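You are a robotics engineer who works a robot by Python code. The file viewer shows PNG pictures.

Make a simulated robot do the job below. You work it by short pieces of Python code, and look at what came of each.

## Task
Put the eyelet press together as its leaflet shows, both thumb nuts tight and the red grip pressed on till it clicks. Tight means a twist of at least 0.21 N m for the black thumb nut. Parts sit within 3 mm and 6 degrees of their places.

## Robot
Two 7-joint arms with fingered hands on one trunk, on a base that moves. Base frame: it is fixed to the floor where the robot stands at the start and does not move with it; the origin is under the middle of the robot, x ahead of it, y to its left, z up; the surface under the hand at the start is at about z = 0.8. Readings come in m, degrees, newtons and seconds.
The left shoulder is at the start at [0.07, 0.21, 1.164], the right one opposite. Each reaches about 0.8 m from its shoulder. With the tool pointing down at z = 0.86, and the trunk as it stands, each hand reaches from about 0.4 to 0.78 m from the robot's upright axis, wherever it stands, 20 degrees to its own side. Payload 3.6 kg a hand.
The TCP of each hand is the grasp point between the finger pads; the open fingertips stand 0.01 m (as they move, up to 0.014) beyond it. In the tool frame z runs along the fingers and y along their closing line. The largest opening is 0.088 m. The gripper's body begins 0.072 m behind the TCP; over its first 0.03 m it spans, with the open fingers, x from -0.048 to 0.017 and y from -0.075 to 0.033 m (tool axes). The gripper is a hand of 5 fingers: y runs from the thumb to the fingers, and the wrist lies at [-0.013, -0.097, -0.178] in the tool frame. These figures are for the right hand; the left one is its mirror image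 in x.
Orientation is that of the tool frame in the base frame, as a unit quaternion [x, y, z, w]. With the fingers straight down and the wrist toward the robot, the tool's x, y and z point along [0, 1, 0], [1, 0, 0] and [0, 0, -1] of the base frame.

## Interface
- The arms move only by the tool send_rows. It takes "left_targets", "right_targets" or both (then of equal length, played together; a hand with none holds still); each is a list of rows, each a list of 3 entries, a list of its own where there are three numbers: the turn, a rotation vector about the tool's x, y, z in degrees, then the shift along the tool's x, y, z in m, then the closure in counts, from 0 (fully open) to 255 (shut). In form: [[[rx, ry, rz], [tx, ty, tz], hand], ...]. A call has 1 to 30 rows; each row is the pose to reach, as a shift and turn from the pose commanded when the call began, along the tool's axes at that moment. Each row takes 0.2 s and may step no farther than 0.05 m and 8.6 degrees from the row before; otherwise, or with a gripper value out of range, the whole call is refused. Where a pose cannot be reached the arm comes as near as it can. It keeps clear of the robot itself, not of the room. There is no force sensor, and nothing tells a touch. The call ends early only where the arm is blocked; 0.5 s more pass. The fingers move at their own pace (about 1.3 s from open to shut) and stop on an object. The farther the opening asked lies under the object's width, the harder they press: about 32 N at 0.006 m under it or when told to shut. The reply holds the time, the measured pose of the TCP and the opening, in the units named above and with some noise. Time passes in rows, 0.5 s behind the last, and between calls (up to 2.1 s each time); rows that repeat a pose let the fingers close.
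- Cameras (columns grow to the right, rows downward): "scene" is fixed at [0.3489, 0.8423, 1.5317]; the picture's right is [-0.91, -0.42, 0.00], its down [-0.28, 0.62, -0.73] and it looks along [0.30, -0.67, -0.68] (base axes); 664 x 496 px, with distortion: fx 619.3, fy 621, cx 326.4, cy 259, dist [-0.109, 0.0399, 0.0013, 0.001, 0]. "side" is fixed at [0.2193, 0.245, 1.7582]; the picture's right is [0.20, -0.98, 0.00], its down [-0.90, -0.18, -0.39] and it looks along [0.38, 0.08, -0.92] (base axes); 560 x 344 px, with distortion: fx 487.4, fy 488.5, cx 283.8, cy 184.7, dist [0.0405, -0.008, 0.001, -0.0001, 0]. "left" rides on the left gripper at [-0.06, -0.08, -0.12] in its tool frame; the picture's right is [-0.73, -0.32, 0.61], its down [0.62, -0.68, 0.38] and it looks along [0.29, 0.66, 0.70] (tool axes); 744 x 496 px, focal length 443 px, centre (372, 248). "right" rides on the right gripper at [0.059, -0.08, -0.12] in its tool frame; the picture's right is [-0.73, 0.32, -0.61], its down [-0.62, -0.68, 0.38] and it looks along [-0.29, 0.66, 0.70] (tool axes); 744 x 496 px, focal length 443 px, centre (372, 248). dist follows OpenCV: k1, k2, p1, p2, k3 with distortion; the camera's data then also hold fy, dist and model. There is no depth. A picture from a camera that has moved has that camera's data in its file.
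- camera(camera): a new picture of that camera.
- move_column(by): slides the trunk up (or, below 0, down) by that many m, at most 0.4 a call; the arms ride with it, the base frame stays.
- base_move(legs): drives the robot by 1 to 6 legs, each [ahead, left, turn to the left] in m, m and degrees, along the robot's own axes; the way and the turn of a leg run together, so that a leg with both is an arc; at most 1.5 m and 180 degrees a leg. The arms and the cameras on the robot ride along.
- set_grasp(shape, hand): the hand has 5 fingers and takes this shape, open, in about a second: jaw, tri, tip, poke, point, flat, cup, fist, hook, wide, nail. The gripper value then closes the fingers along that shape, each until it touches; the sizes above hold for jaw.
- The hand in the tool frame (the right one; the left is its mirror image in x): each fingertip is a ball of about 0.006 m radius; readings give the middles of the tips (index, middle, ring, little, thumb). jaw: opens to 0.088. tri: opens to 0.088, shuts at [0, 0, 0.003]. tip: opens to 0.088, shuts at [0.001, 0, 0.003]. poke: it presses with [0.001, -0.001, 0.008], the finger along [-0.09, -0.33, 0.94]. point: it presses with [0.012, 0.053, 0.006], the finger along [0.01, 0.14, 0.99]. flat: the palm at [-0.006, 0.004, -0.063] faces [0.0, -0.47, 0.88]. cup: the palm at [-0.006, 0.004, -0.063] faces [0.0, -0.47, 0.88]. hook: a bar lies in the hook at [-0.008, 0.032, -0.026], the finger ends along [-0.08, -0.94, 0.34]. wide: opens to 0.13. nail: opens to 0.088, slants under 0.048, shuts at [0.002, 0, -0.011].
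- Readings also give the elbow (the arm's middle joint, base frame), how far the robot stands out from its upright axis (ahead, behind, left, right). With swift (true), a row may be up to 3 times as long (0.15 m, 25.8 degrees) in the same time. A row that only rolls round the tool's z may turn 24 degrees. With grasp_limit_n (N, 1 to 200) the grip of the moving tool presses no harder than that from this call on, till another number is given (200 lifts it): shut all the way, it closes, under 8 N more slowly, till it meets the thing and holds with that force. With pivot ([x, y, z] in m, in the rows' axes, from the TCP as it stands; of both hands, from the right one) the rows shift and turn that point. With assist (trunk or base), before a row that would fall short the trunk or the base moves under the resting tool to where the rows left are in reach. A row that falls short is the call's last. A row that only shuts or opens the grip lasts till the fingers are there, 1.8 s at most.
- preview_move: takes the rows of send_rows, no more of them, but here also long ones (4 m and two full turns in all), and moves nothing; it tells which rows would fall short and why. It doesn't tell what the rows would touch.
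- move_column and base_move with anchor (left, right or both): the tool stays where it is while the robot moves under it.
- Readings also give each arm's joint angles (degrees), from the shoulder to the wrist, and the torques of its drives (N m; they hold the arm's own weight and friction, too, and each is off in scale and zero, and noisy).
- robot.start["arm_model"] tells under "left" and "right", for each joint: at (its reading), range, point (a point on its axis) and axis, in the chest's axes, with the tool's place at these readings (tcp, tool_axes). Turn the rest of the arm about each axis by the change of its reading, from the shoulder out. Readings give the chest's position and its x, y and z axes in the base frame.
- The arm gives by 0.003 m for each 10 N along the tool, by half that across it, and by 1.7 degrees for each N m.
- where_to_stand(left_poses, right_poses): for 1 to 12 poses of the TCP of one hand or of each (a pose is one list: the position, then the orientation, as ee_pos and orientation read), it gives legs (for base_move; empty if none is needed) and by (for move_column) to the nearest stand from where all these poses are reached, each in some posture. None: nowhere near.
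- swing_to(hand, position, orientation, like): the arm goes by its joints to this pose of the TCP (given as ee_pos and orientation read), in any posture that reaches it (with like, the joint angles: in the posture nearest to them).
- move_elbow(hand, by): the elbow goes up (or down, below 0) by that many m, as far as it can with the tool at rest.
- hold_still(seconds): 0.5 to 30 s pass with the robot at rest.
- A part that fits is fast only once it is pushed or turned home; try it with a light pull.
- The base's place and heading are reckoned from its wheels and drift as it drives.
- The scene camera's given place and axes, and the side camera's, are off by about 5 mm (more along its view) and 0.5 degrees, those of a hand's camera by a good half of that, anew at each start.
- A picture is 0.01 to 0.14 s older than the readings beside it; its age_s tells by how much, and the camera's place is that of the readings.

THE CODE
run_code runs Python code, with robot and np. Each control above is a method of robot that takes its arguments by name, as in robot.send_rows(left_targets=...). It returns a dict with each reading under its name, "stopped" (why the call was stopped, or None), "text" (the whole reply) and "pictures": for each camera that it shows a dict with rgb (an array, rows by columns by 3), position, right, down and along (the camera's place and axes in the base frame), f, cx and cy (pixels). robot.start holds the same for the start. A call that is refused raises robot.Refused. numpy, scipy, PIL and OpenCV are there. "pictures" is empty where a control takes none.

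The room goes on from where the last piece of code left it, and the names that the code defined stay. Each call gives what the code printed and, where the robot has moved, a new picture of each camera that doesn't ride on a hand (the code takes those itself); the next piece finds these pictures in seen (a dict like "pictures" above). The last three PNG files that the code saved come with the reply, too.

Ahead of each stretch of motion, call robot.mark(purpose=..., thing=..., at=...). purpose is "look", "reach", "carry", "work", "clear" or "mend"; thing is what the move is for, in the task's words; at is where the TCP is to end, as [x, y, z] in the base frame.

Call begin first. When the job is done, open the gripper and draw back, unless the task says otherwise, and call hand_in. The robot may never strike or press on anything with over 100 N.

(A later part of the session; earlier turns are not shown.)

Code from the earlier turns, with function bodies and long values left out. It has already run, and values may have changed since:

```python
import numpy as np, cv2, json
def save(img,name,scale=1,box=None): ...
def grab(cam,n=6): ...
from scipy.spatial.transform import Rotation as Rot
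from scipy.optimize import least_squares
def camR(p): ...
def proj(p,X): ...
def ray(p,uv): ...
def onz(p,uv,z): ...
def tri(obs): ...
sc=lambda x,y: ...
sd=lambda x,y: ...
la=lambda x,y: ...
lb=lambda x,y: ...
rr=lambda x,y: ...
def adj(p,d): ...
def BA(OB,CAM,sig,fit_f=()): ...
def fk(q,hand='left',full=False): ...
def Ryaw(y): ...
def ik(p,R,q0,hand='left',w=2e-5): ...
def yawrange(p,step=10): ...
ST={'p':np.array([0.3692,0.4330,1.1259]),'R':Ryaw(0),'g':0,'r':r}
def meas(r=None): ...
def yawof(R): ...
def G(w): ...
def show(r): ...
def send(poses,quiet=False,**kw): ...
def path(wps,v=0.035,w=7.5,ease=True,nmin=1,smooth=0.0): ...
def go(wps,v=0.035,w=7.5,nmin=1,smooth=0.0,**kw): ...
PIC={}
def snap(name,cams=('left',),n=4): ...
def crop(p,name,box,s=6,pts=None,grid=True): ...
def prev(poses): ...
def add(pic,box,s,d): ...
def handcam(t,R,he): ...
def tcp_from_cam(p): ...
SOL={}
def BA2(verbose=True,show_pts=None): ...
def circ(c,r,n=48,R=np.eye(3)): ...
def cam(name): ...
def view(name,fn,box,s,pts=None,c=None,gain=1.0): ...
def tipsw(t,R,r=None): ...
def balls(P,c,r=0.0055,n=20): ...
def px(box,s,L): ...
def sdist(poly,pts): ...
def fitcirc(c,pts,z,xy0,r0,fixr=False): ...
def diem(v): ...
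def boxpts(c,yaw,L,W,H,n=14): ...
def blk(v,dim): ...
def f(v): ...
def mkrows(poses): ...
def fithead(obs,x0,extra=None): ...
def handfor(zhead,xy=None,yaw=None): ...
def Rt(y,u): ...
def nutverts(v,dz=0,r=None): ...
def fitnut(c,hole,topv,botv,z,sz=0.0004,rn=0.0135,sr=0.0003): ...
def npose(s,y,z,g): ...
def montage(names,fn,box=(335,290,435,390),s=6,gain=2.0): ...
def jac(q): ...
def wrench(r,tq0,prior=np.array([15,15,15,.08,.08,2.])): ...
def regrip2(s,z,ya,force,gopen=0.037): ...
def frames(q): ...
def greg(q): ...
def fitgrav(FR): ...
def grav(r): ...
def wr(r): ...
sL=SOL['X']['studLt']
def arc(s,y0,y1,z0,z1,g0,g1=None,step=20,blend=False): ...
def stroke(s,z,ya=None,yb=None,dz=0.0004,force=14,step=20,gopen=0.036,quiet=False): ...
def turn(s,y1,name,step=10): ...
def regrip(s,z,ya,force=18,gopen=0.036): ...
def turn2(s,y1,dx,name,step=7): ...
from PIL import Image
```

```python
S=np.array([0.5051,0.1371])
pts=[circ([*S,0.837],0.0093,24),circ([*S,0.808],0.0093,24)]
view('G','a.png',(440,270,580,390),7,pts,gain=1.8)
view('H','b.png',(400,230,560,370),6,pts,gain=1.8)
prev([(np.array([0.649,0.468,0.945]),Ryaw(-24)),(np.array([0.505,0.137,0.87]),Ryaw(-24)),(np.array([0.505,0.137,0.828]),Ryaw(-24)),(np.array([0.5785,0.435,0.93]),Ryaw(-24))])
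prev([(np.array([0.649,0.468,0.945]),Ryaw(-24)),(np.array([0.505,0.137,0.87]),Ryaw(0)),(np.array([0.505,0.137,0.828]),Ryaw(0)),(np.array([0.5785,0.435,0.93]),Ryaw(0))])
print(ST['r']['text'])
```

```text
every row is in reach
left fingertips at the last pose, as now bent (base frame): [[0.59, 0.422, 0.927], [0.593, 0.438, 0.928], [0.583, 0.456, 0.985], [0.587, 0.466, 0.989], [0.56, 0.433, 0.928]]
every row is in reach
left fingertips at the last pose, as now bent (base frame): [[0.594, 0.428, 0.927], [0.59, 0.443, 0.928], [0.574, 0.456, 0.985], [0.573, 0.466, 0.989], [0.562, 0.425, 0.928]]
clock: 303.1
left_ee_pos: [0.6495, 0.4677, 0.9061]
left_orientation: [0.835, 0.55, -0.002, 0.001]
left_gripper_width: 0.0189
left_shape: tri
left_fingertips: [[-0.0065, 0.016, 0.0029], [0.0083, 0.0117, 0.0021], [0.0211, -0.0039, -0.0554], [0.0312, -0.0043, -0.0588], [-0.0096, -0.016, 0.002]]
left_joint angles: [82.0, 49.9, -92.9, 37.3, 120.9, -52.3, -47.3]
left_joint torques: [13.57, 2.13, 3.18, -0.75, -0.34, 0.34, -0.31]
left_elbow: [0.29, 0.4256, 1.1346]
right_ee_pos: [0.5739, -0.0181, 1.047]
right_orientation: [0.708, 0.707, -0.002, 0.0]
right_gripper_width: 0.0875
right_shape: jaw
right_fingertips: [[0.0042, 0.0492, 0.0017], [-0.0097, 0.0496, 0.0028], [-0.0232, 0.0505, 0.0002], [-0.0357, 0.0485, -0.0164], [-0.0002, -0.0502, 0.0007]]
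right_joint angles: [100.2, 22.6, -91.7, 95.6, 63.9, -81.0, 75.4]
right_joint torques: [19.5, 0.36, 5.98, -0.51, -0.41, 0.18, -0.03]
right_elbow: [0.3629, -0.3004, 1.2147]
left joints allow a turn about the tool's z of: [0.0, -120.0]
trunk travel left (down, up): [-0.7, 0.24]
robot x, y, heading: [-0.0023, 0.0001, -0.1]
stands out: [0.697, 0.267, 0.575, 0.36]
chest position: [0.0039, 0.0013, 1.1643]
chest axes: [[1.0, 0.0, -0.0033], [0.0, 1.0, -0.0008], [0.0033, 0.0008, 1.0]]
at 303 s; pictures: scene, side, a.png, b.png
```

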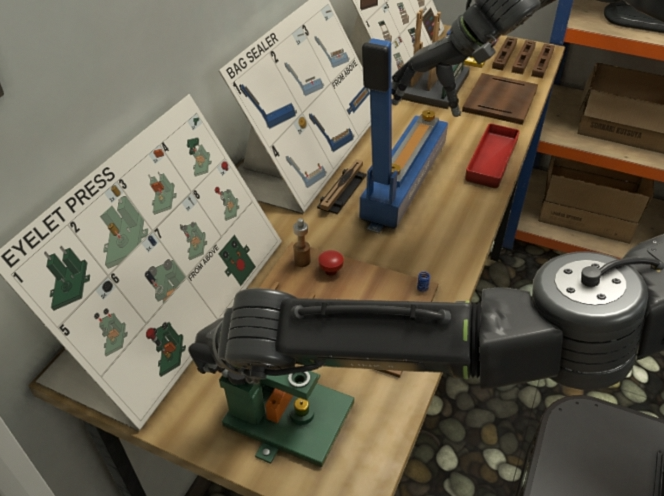

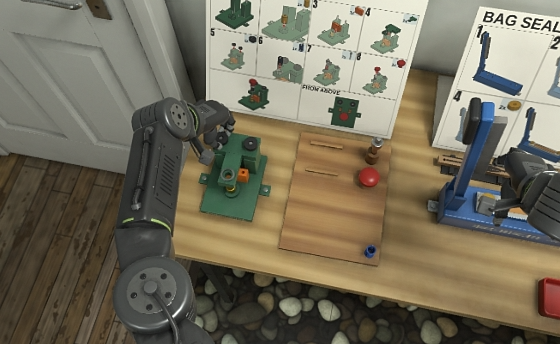

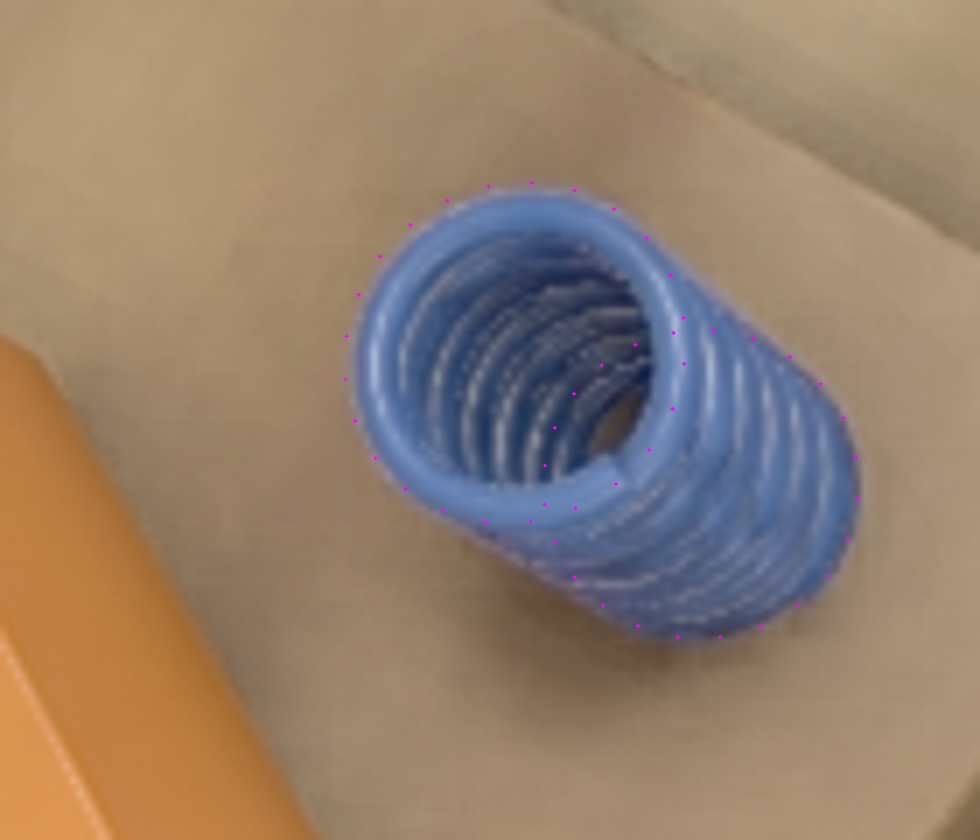

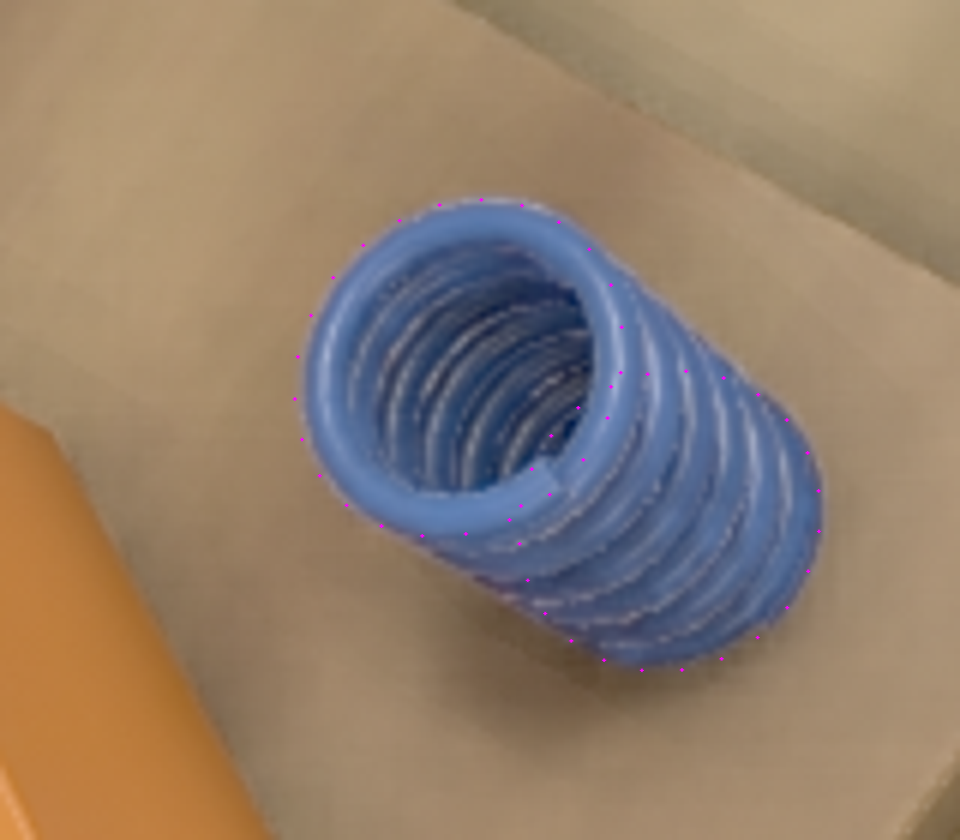

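```python
robot.mark(purpose='clear',thing='black thumb nut',at=[0.648,0.466,0.945])
p0=ST['p'].copy();R0=ST['R']
g=G(0.044)
r=send([(p0,R0,g)],grasp_limit_n=10)
robot.mark(purpose='reach',thing='blue spring',at=[0.505,0.137,0.829])
hov=np.array([0.5058,0.1366,0.853])
r=go([(np.array([0.648,0.466,0.948]),R0,g,0.02),(np.array([0.53,0.2,0.935]),Ryaw(-4),G(0.04),0.04),(np.array([0.5058,0.1366,0.885]),Ryaw(0),G(0.04),0.035),(hov,Ryaw(0),G(0.04),0.02)],smooth=0.8)
snap('sp1',('left','scene','side'))
view('sp1','a.png',(280,230,520,450),4.5,pts,gain=1.8)
print(wr(r))
```

```text
t 304.9 stop None pos [0.6497 0.468  0.9064] err mm [0.4 0.4 0.4] rot err [-0.12  0.19  0.17] yaw -23.8 w 0.0442
  tips [[-0.0072, 0.0284, 0.004], [0.0071, 0.0285, 0.0028], [0.0004, -0.0298, 0.0027]] q [82.0, 49.6, -92.7, 36.8, 121.0, -52.7, -48.1] tq [14.01, 1.37, 3.9, -0.16, 0.31, 0.29, 0.1]
t 309.1 stop None pos [0.5057 0.1374 0.8538] err mm [-0.1  0.8  0.8] rot err [ 0.08 -0.08 -0.16] yaw -0.2 w 0.041
  tips [[-0.0071, 0.0262, 0.0045], [0.0064, 0.0265, 0.0031], [0.0003, -0.0271, 0.0031]] q [91.2, 43.2, -115.6, 116.8, 38.2, -63.7, 92.8] tq [11.67, -0.07, 5.65, 0.54, -0.39, 0.03, 0.06]
[ 0.0477 -0.0123 -0.2837 -0.0077  0.0554 -0.051 ]
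at 309 s; pictures: scene, side, a.png
```

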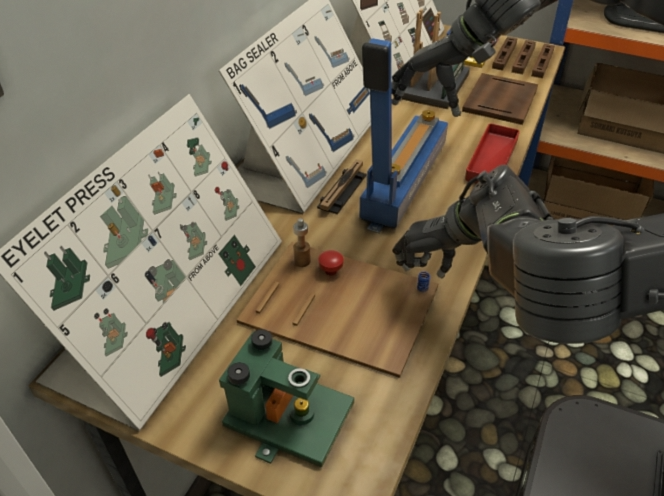

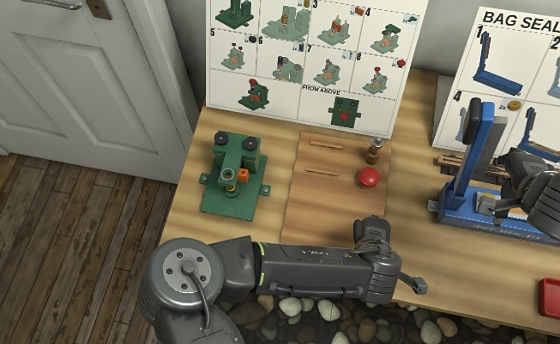

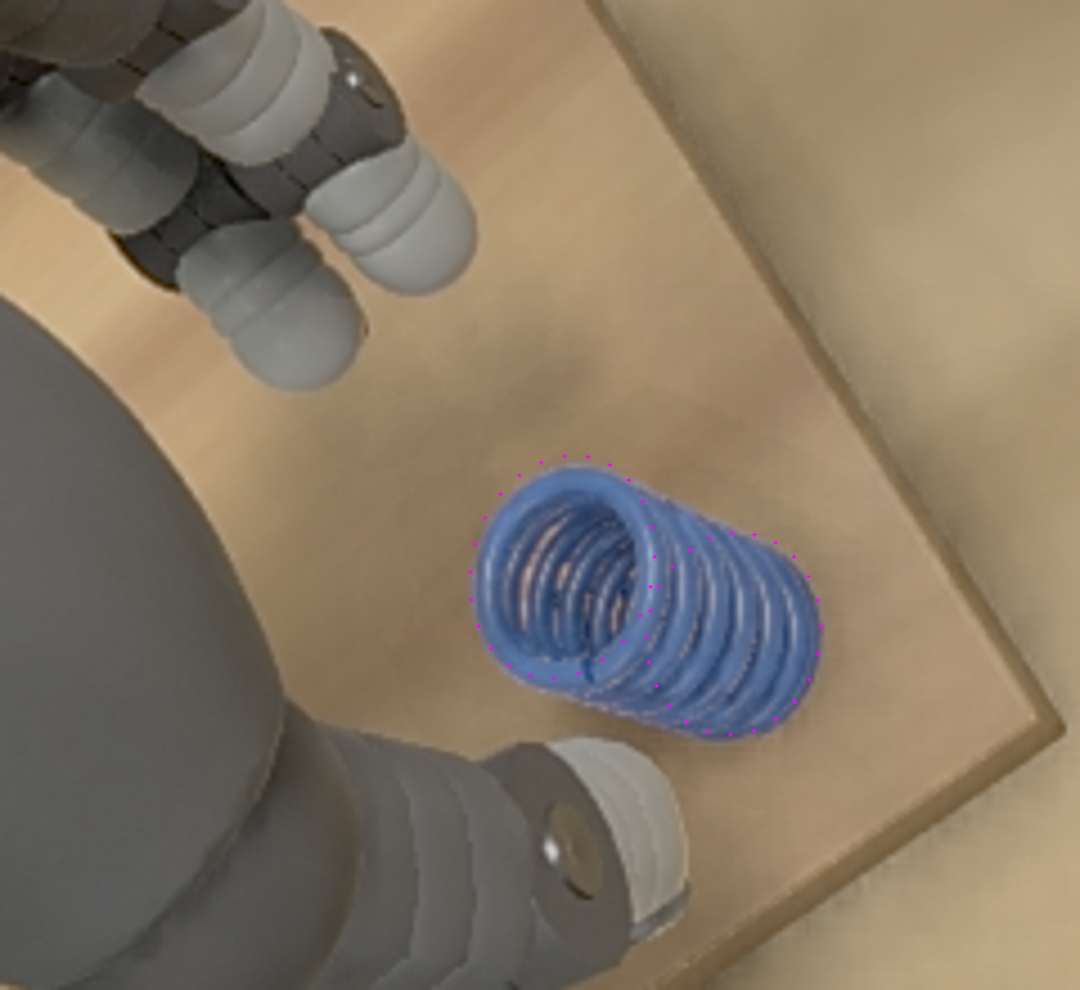

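```python
gp=np.array([0.5053,0.1363,0.8285]); R0=Ryaw(0)
rows=path([(gp,R0,G(0.028))],v=0.01)+[(gp,R0,G(0.028))]
r=send(rows,grasp_limit_n=7)
snap('sp2')
view('sp2','a.png',(280,230,520,450),4.5,pts,gain=1.8)
print(wr(r))
```

```text
t 310.3 stop None pos [0.5045 0.1375 0.8285] err mm [-0.8  1.2  0. ] rot err [ 0.08 -0.08 -0.16] yaw -0.2 w 0.0282
  tips [[-0.0068, 0.0202, 0.0029], [0.0068, 0.0198, 0.003], [0.0001, -0.0195, 0.0029]] q [87.5, 42.4, -116.1, 114.7, 34.3, -62.5, 94.3] tq [11.65, 0.61, 5.43, 0.89, -0.52, -0.04, 0.12]
[ 0.1833  0.0816 -0.3871 -0.0158 -0.0233 -0.0009]
at 310 s; pictures: scene, side, a.png
```

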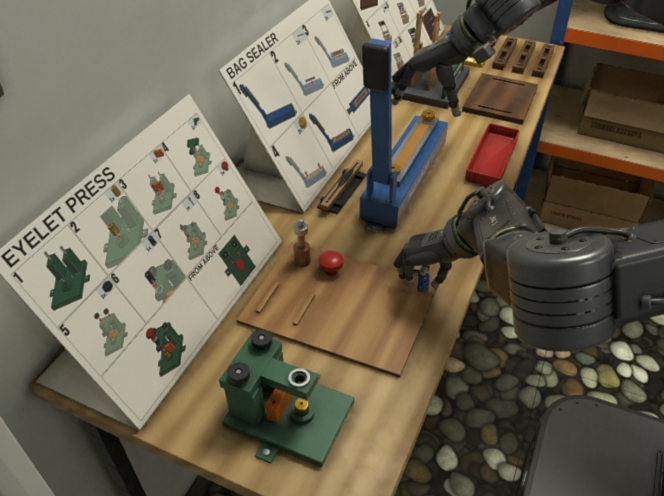

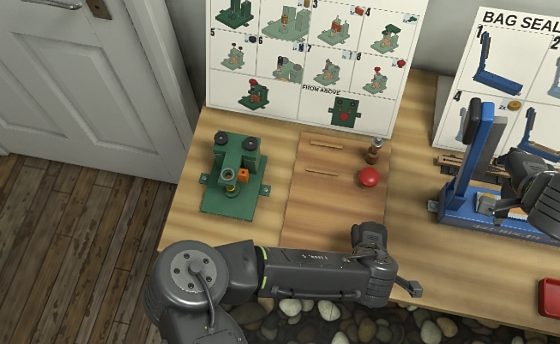

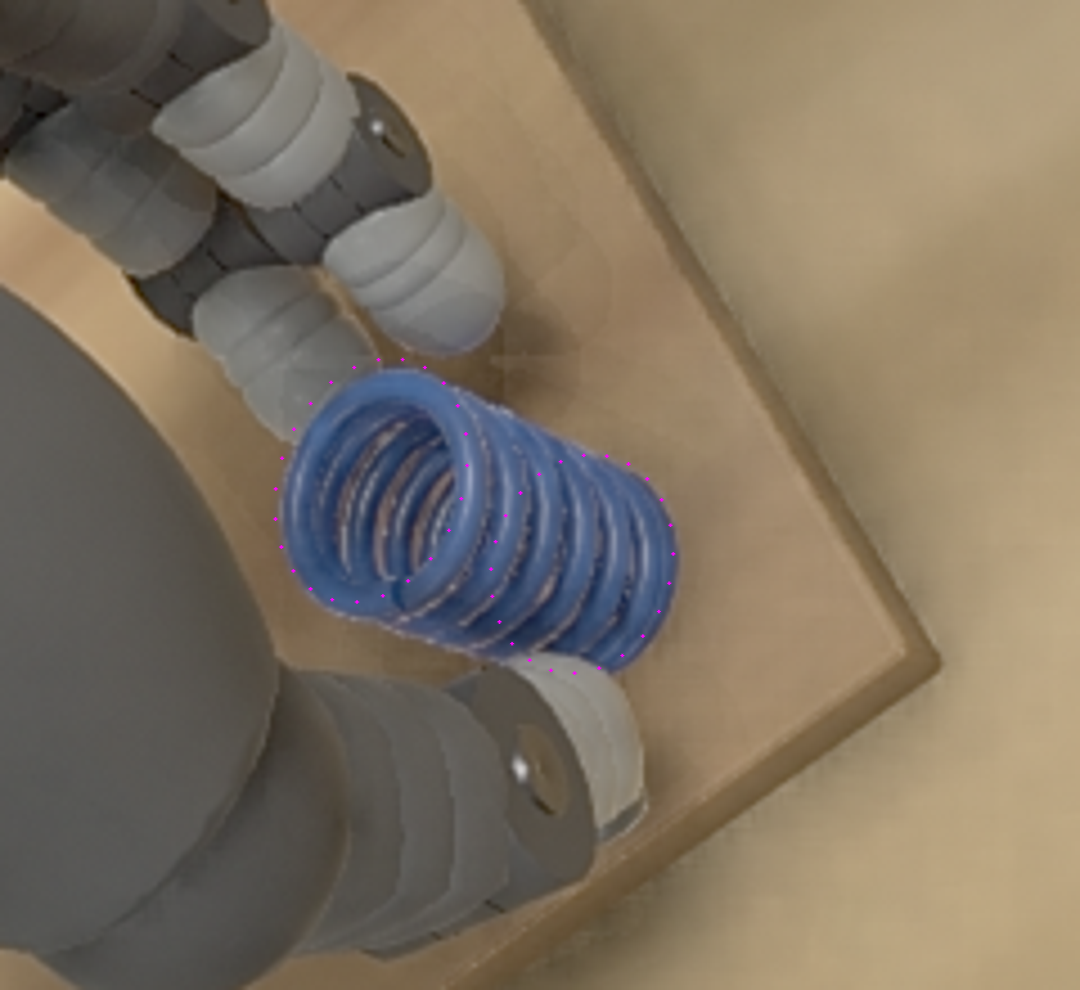

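```python
r=send([(gp,R0,255)],grasp_limit_n=7)
snap('sp3')
view('sp3','a.png',(280,230,520,450),4.5,pts,gain=1.8)
print(wr(r))
```

```text
t 311.8 stop None pos [0.5045 0.1375 0.8285] err mm [-0.8  1.2  0. ] rot err [ 0.08 -0.08 -0.16] yaw -0.2 w 0.0088
  tips [[-0.0076, 0.0111, 0.004], [0.0074, 0.0115, 0.0027], [-0.0005, -0.0134, 0.0032]] q [87.4, 42.4, -116.1, 114.7, 34.3, -62.5, 94.3] tq [11.73, 0.12, 5.13, 0.73, -0.36, 0.0, 0.08]
[ 0.2676 -0.0344 -1.3476 -0.0073  0.0331 -0.027 ]
at 312 s; pictures: scene, side, a.png
```

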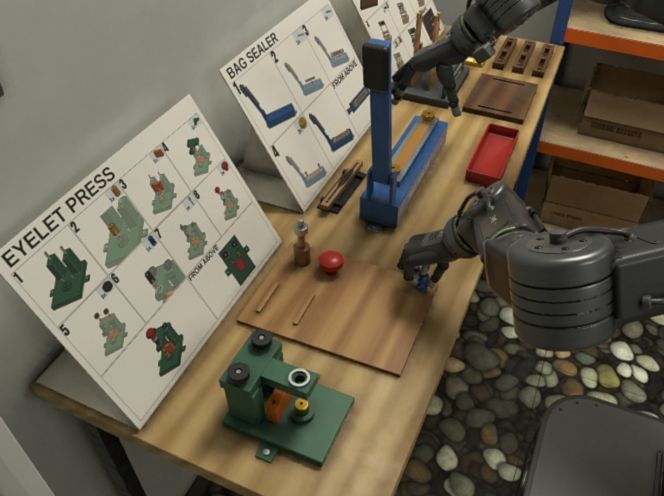

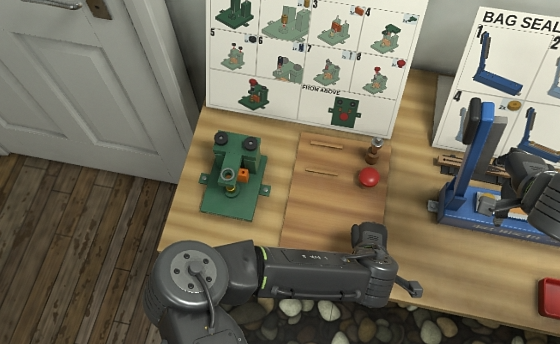

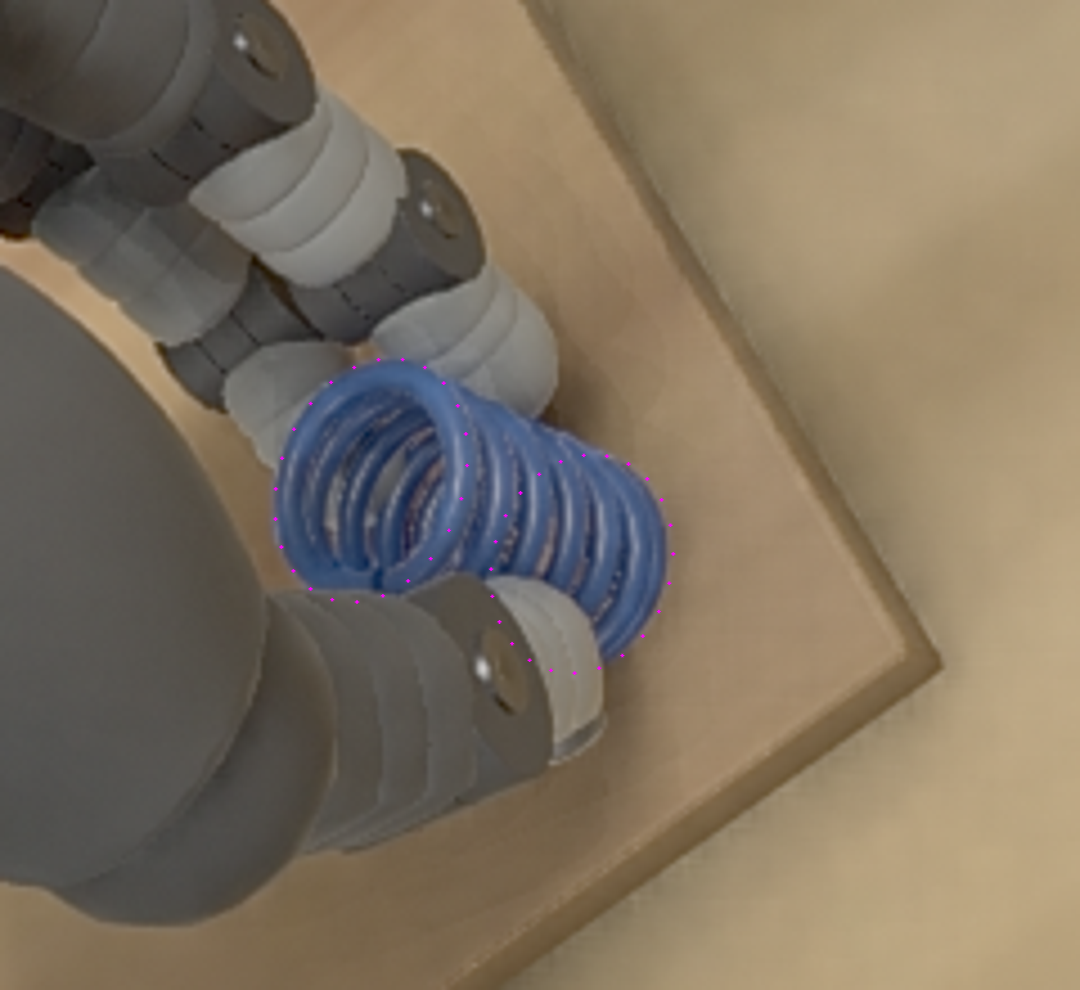

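```python
robot.mark(purpose='carry',thing='blue spring',at=[0.578,0.435,0.915])
hov=np.array([0.5775,0.4348,0.930])
r=go([(gp+[0,0,0.035],R0,255,0.018),(np.array([0.55,0.30,0.945]),R0,255,0.038),(np.array([0.5775,0.4348,0.947]),R0,255,0.035),(hov,R0,255,0.012)],smooth=0.8)
snap('sp4',('left','scene','side'))
t3,R3=PIC['sp3']['tcp']; t4,R4=PIC['sp4']['tcp']
topT=R3.T@(np.array([0.5052,0.1375,0.837])-t3); botT=R3.T@(np.array([0.5052,0.1375,0.808])-t3)
print(topT,botT)
ringc=np.array([0.5785,0.435,0.898])
view('sp4','a.png',(300,260,500,440),5.5,[circ(t4+R4@topT,0.009,24),circ(t4+R4@botT,0.009,24),circ(ringc,0.0135,36),circ(ringc,0.010,36)],gain=1.8)
view('sp4s','b.png',(250,310,350,420),9,[circ(t4+R4@topT,0.009,24),circ(t4+R4@botT,0.009,24),circ(ringc,0.0135,36),circ(ringc,0.010,36)],gain=1.3)
print(wr(r))
```

```text
t 315.8 stop None pos [0.5778 0.4348 0.9322] err mm [0.3 0.  2.2] rot err [0.   0.   0.24] yaw 0.2 w 0.0107
  tips [[-0.0073, 0.0104, 0.0047], [0.0078, 0.0115, 0.0032], [-0.0005, -0.0134, 0.0032]] q [106.0, 70.5, -118.9, 87.7, 82.0, -41.2, 22.9] tq [10.95, -2.67, 6.4, -0.22, -0.2, 0.36, 0.14]
[ 0.      0.0007 -0.0085] [-0.      0.0007  0.0205]
[-1.3638 -0.112   1.3049  0.0566 -0.0244  0.0616]
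at 316 s; pictures: scene, side, a.png, b.png
```

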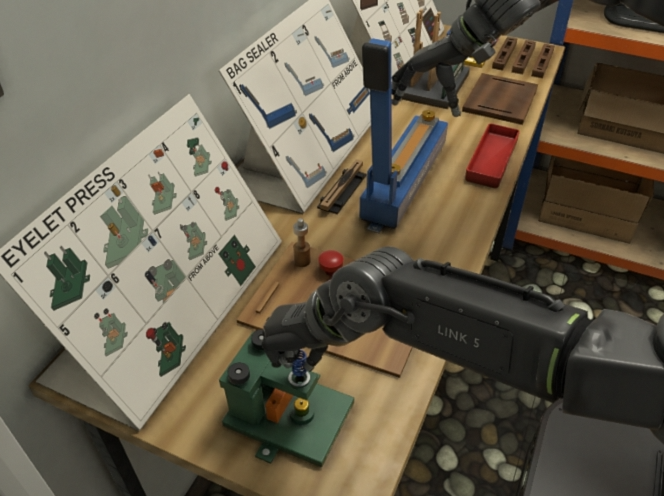

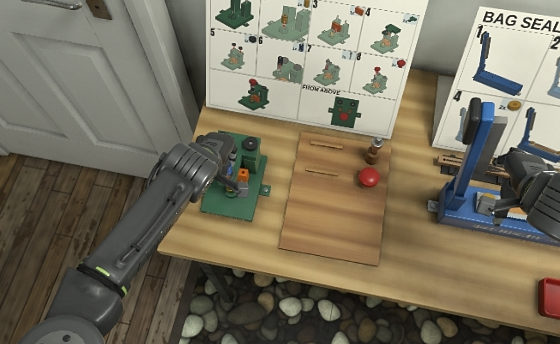

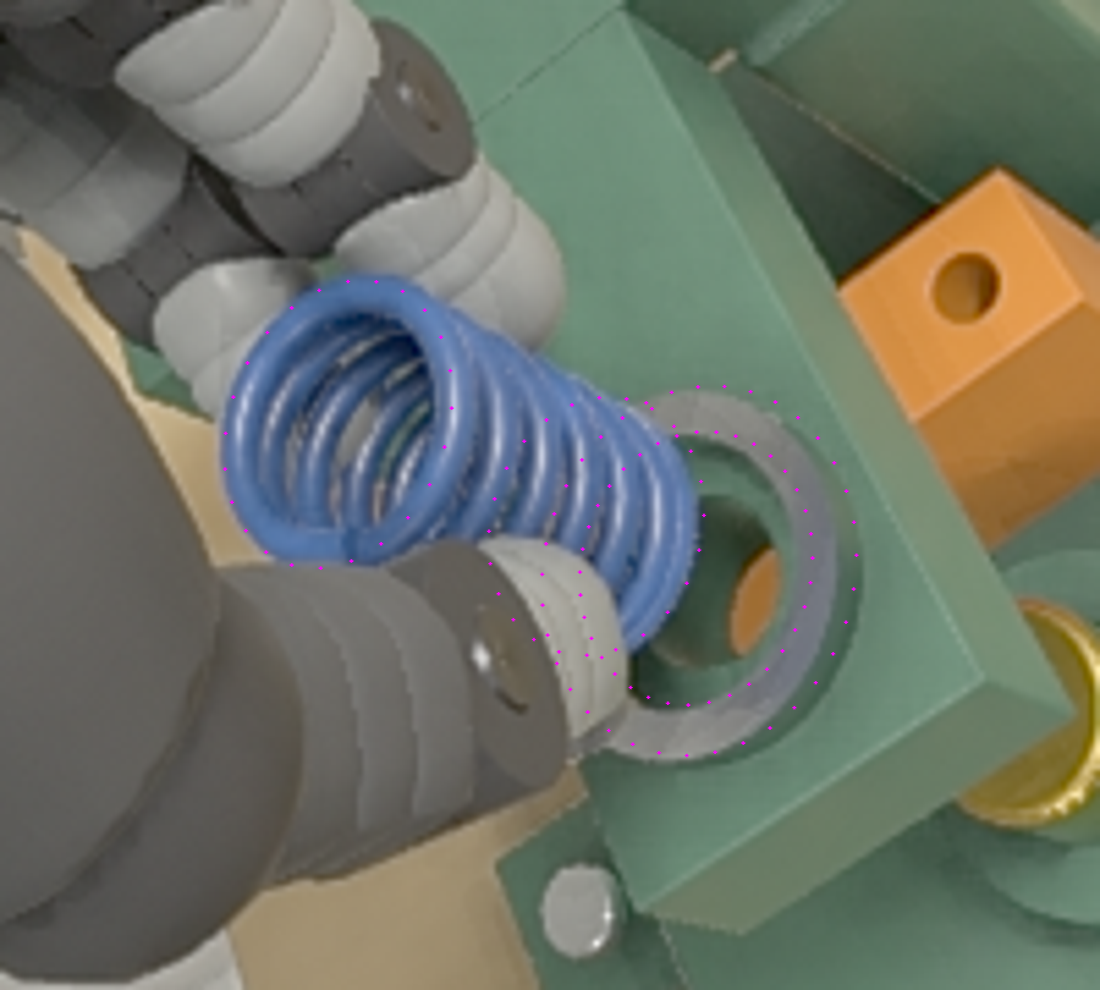

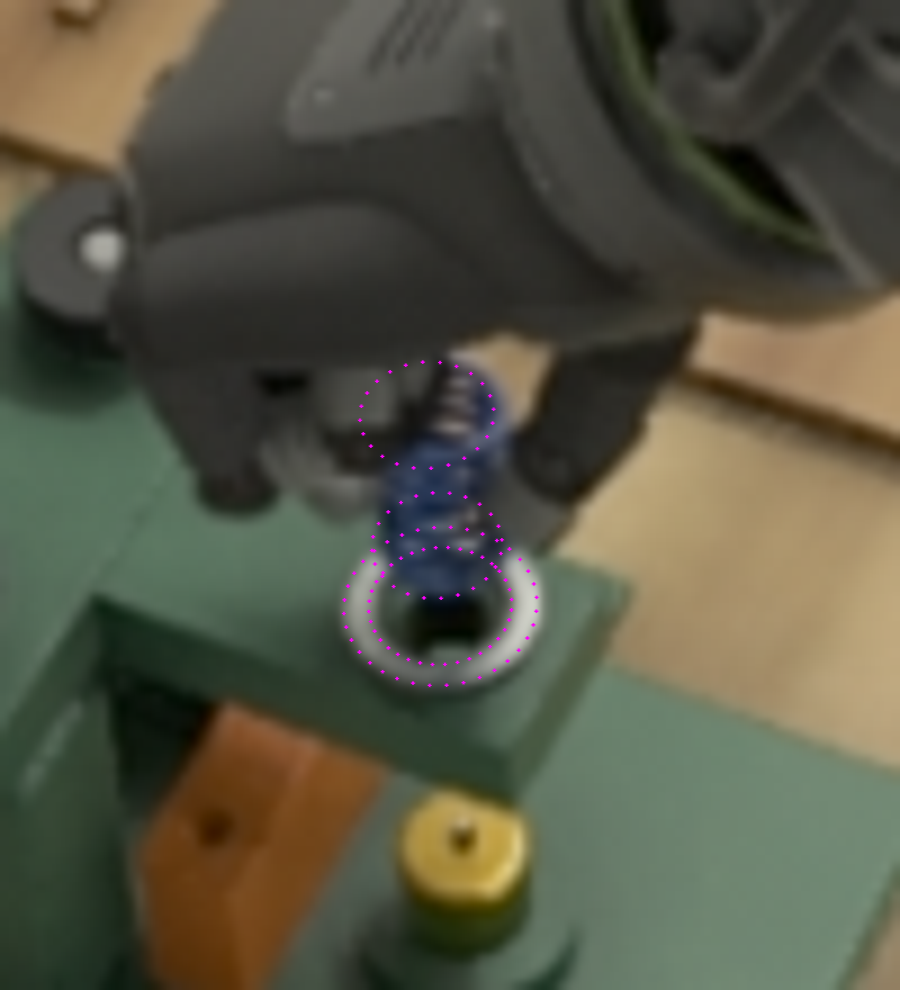

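```python
rr=robot.camera(camera='left'); print(rr['text'])
print(PIC['sp4']['position'], rr['pictures']['left']['position'], cam('sp4')['position'], PIC['sp3']['position'], cam('sp3')['position'])
```

```text
taken
[0.5004 0.375  1.051 ] [0.5004 0.375  1.051 ] [0.4983 0.37   1.0548] [0.4259 0.0785 0.9474] [0.4243 0.0731 0.9509]
at 316 s; pictures: none, as the robot has not moved
```

```python
X=SOL['X']
L=[X[k][None] for k in ['sR','dpin','scrL','scrR','bFL','bFR','so1','so2','studRt','tab1']]
view('sp4','a.png',(330,170,660,496),3.2,L,gain=1.8)
box=(300,260,500,440); s=5.5
outer=px(box,s,[(650,400),(700,390),(745,400),(790,435),(820,490),(836,560),(828,630),(795,695),(745,742),(690,762),(640,760)])
inner=px(box,s,[(680,435),(720,440),(760,470),(787,525),(793,580),(778,645),(745,685),(700,708),(655,712)])
c=cam('sp4')
for z in [0.897,0.898,0.899,0.900,0.901]:
    print(z,fitcirc(c,outer,z,[0.578,0.435],0.013),fitcirc(c,inner,z,[0.578,0.435],0.010))
box2=(250,310,350,420); s2=9
outs=px(box2,s2,[(343,610),(352,570),(360,650),(400,680),(445,688),(490,678),(528,648),(545,605),(535,568)])
for z in [0.897,0.898,0.899,0.900,0.901]:
    print(z,fitcirc(cam('sp4s'),outs,z,[0.578,0.435],0.013))
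```

```text
0.897 (array([0.5795, 0.4371, 0.0138]), np.float64(0.75)) (array([0.5795, 0.4371, 0.0103]), np.float64(0.7))
0.898 (array([0.579 , 0.4367, 0.0137]), np.float64(0.75)) (array([0.579 , 0.4366, 0.0102]), np.float64(0.7))
0.899 (array([0.5785, 0.4363, 0.0136]), np.float64(0.75)) (array([0.5784, 0.4362, 0.0102]), np.float64(0.7))
0.9 (array([0.5779, 0.4358, 0.0135]), np.float64(0.75)) (array([0.5779, 0.4358, 0.0101]), np.float64(0.7))
0.901 (array([0.5774, 0.4354, 0.0134]), np.float64(0.75)) (array([0.5774, 0.4354, 0.01  ]), np.float64(0.7))
0.897 (array([0.5786, 0.4338, 0.0142]), np.float64(0.21))
0.898 (array([0.5782, 0.4345, 0.0141]), np.float64(0.21))
0.899 (array([0.5778, 0.4351, 0.0141]), np.float64(0.21))
0.9 (array([0.5775, 0.4358, 0.0141]), np.float64(0.21))
0.901 (array([0.5771, 0.4364, 0.0141]), np.float64(0.21))
at 316 s; pictures: a.png
```

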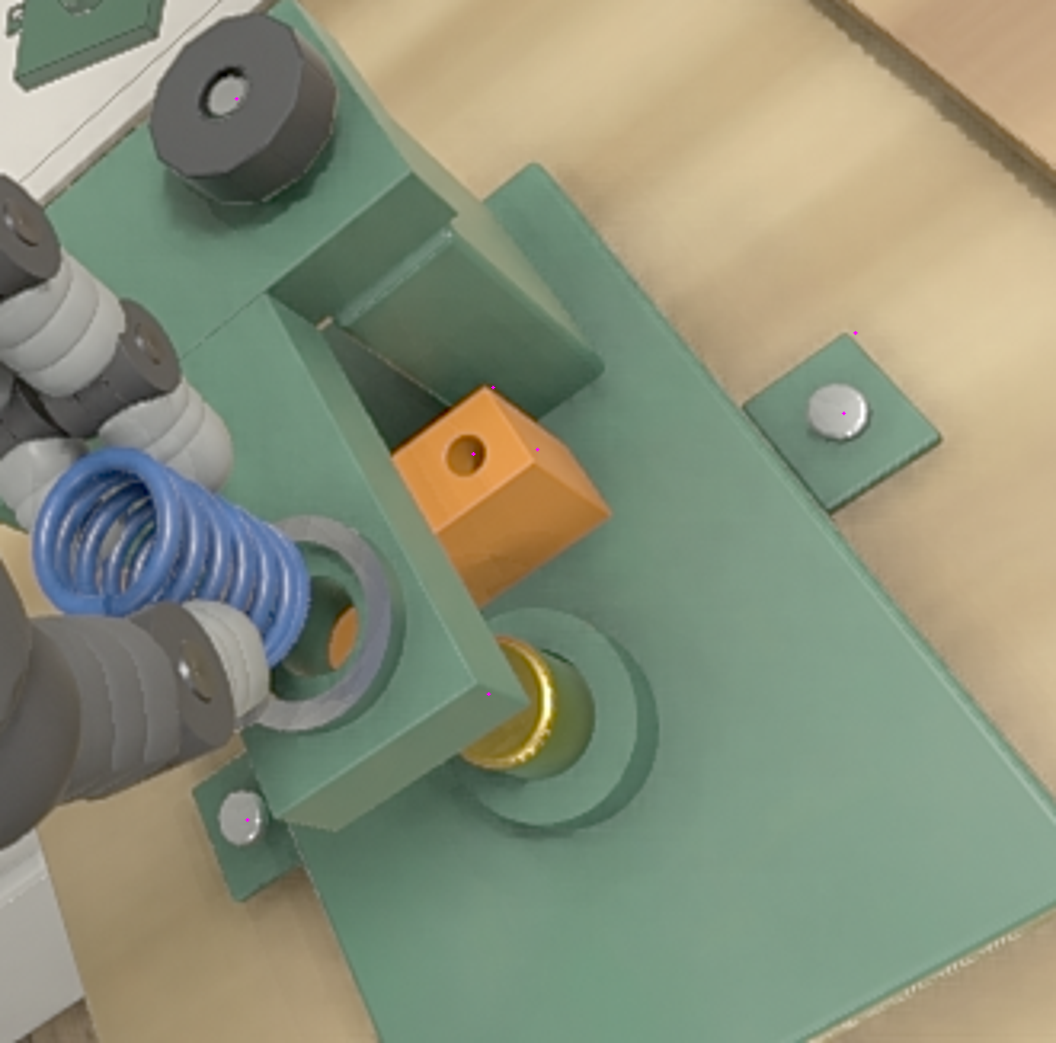

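```python
box=(330,170,660,496); s=3.2
obs={'studRt':(226,96),'sR':(465,455),'so1':(487,387),'scrR':(837,409),'scrL':(241,817),'tab1':(846,333)}
def pnp(name,box,s,obs,sp=0.002,sr=0.3):
    t,R=PIC[name]['tcp']; uv=px(box,s,list(obs.values())); P=np.array([SOL['X'][k] for k in obs])
    def mk(v): return t+v[:3],Rot.from_rotvec(v[3:]).as_matrix()@R
    def f(v):
        c=handcam(*mk(v),SOL['he']); return np.r_[((proj(c,P)-uv)/0.7).ravel(),v[:3]/sp,np.degrees(v[3:])/sr]
    so=least_squares(f,np.zeros(6),x_scale=0.001); v=so.x
    c=handcam(*mk(v),SOL['he']); c['tcp']=mk(v)
    print('d mm',np.round(v[:3]*1000,2),'deg',np.round(np.degrees(v[3:]),2),'res',np.round(proj(c,P)-uv,1).tolist(),'sd',np.round(np.sqrt(np.diag(np.linalg.inv(so.jac.T@so.jac)))[:3]*1000,2))
    return c
c=pnp('sp4',box,s,obs)
for z in [0.897,0.898,0.899,0.900]:
    print(z,fitcirc(c,outer,z,[0.578,0.435],0.013),fitcirc(c,inner,z,[0.578,0.435],0.010))
# spring in hand
box=(300,260,500,440); s=5.5
tp=px(box,s,[(222,450),(232,385),(262,330),(310,288),(360,272),(405,285),(240,525),(285,562)])
bt=px(box,s,[(640,412),(675,448),(697,500),(697,555),(675,610),(640,648)])
t,R=c['tcp']; print(t)
for dz in [-0.001,0,0.001]:
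  print(dz,fitcirc(c,tp,t[2]+0.0075+dz,t[:2],0.009,True),fitcirc(c,bt,t[2]-0.0195+dz,t[:2],0.009,True))
c3=cam('sp3');box=(280,230,520,450);s=4.5
tp3=px(box,s,[(275,510),(283,450),(310,402),(350,368),(395,359),(430,371),(290,565),(315,588)])
bt3=px(box,s,[(615,457),(648,485),(667,530),(664,580),(645,625),(615,655)])
print(PIC['sp3']['tcp'][0],fitcirc(c3,tp3,0.836,[0.505,0.137],0.009,True),fitcirc(c3,bt3,0.809,[0.505,0.137],0.009,True))
```

```text
d mm [-0.43 -0.89 -0.91] deg [0.05 0.1  0.01] res [[0.4, 0.5], [0.1, -0.8], [-0.6, -0.3], [-0.3, 0.8], [-0.1, 0.4], [0.5, -0.6]] sd [0.65 0.39 0.59]
0.897 (array([0.5785, 0.4359, 0.0137]), np.float64(0.74)) (array([0.5785, 0.4358, 0.0102]), np.float64(0.69))
0.898 (array([0.578 , 0.4354, 0.0136]), np.float64(0.74)) (array([0.578 , 0.4354, 0.0102]), np.float64(0.69))
0.899 (array([0.5775, 0.435 , 0.0135]), np.float64(0.74)) (array([0.5775, 0.435 , 0.0101]), np.float64(0.69))
0.9 (array([0.577 , 0.4346, 0.0134]), np.float64(0.74)) (array([0.577 , 0.4345, 0.01  ]), np.float64(0.69))
[0.5774 0.4339 0.9313]
-0.001 (array([0.5802, 0.4352, 0.009 ]), np.float64(1.32)) (array([0.5775, 0.4346, 0.009 ]), np.float64(0.65))
0 (array([0.5794, 0.4346, 0.009 ]), np.float64(1.05)) (array([0.577 , 0.4342, 0.009 ]), np.float64(0.57))
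0.001 (array([0.5786, 0.434 , 0.009 ]), np.float64(0.77)) (array([0.5764, 0.4338, 0.009 ]), np.float64(0.5))
[0.5045 0.1375 0.8285] (array([0.5064, 0.1379, 0.009 ]), np.float64(1.03)) (array([0.5048, 0.1367, 0.009 ]), np.float64(0.48))
at 316 s; pictures: none, as the robot has not moved
```

```python
SOL['C']['sp4']=c
xy=np.array([0.5778,0.4356])
r=send([(np.r_[xy,z],R0,255) for z in [0.926,0.922,0.919,0.917,0.9155]])
snap('sp5',('left','scene'))
t,R=PIC['sp5']['tcp']
ringc=np.array([0.5778,0.4352,0.8985])
view('sp5','a.png',(300,260,500,440),5.5,None,gain=1.8)
view('sp5s','b.png',(250,310,350,420),9,None,gain=1.3)
print(wr(r))
```

```text
t 317.2 stop None pos [0.5788 0.4347 0.9165] err mm [ 1.  -0.9  1. ] rot err [0.   0.   0.24] yaw 0.2 w 0.0107
  tips [[-0.0073, 0.0104, 0.0047], [0.0078, 0.0115, 0.0032], [-0.0005, -0.0134, 0.0032]] q [103.8, 70.0, -119.1, 86.6, 81.5, -38.9, 23.1] tq [11.12, -2.36, 6.15, -0.35, -0.16, 0.35, 0.12]
[-1.28   -0.0154  1.0304  0.0299 -0.0149  0.029 ]
at 317 s; pictures: scene, side, a.png, b.png
```

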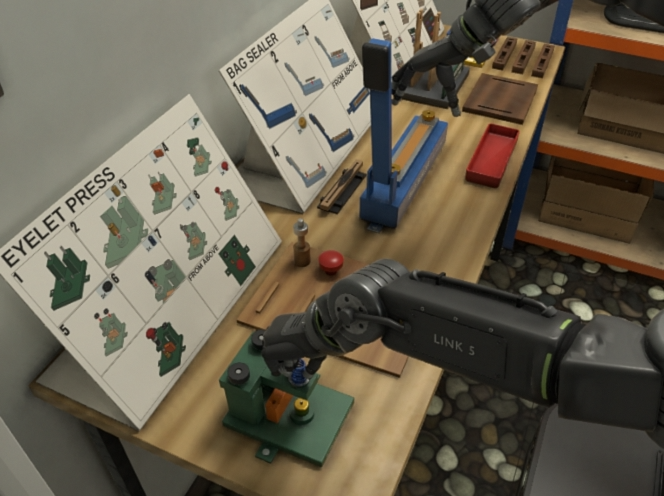

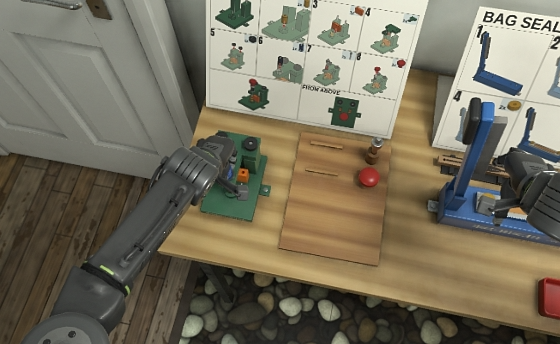

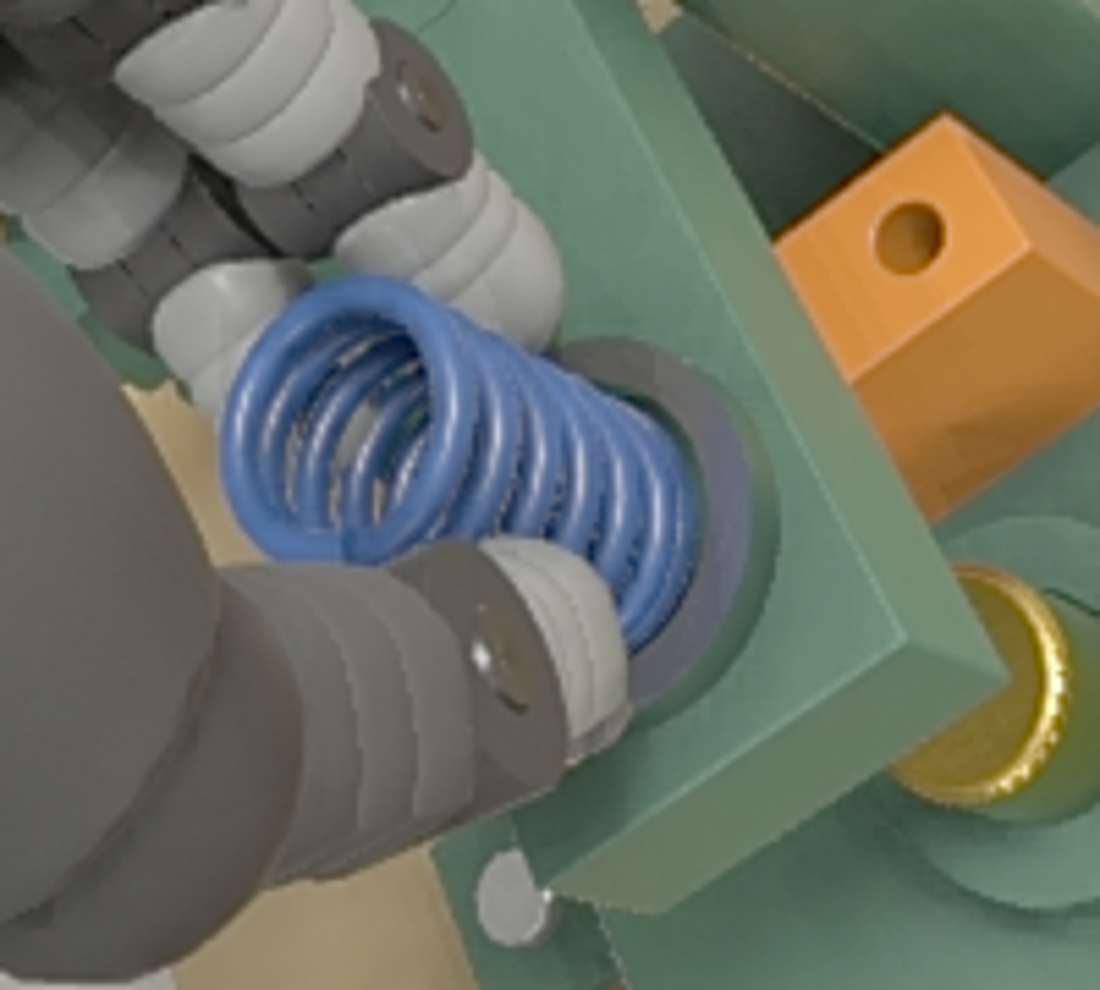

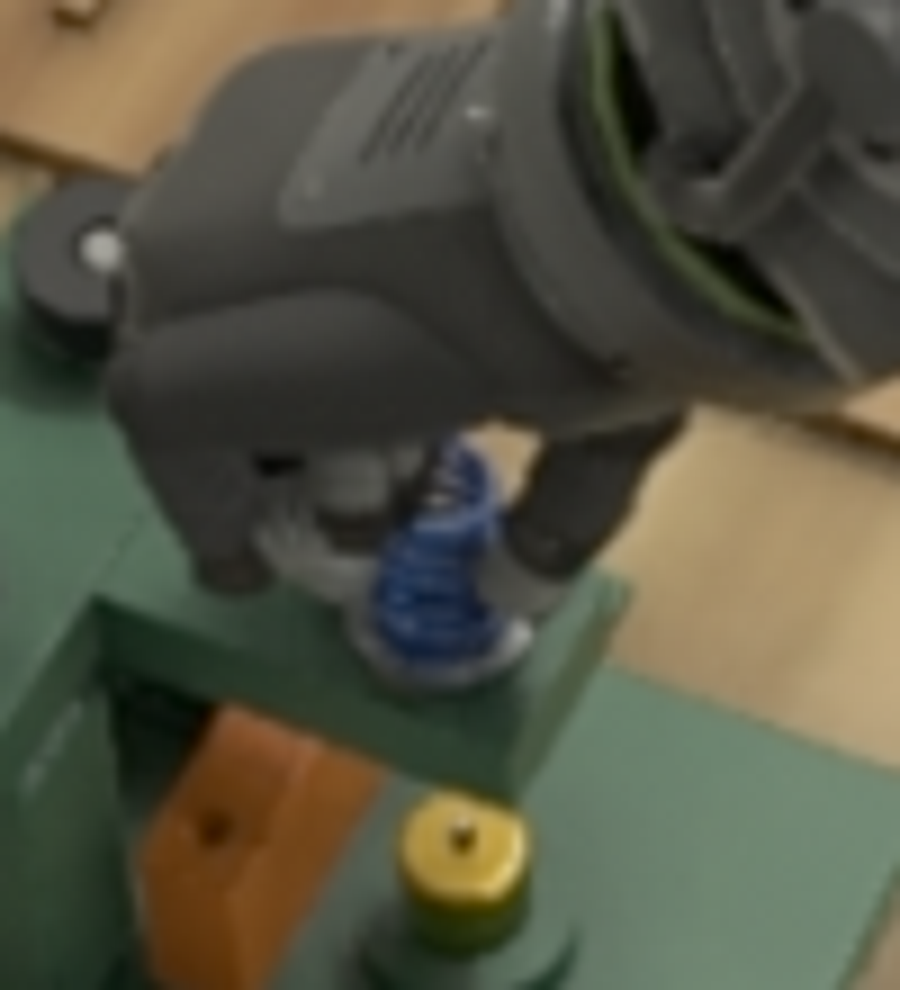

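```python
r=send([(np.r_[xy,z],R0,255) for z in [0.914,0.9128]])
snap('sp6',('left','scene'))
montage(['sp5','sp6'],'a.png',(320,280,480,420),4.5,1.8)
print(wr(r))
```

```text
t 318.0 stop None pos [0.5792 0.4351 0.9144] err mm [ 1.4 -0.5  1.6] rot err [0.   0.   0.24] yaw 0.2 w 0.0107
  tips [[-0.0073, 0.0104, 0.0047], [0.0078, 0.0115, 0.0032], [-0.0005, -0.0134, 0.0032]] q [103.5, 69.9, -119.1, 86.4, 81.6, -38.6, 23.0] tq [9.91, -2.14, 5.95, -0.77, -0.04, 0.42, 0.05]
[-0.2859  0.3376 -0.3959 -0.0807 -0.0039 -0.0943]
at 318 s; pictures: scene, side, a.png
```

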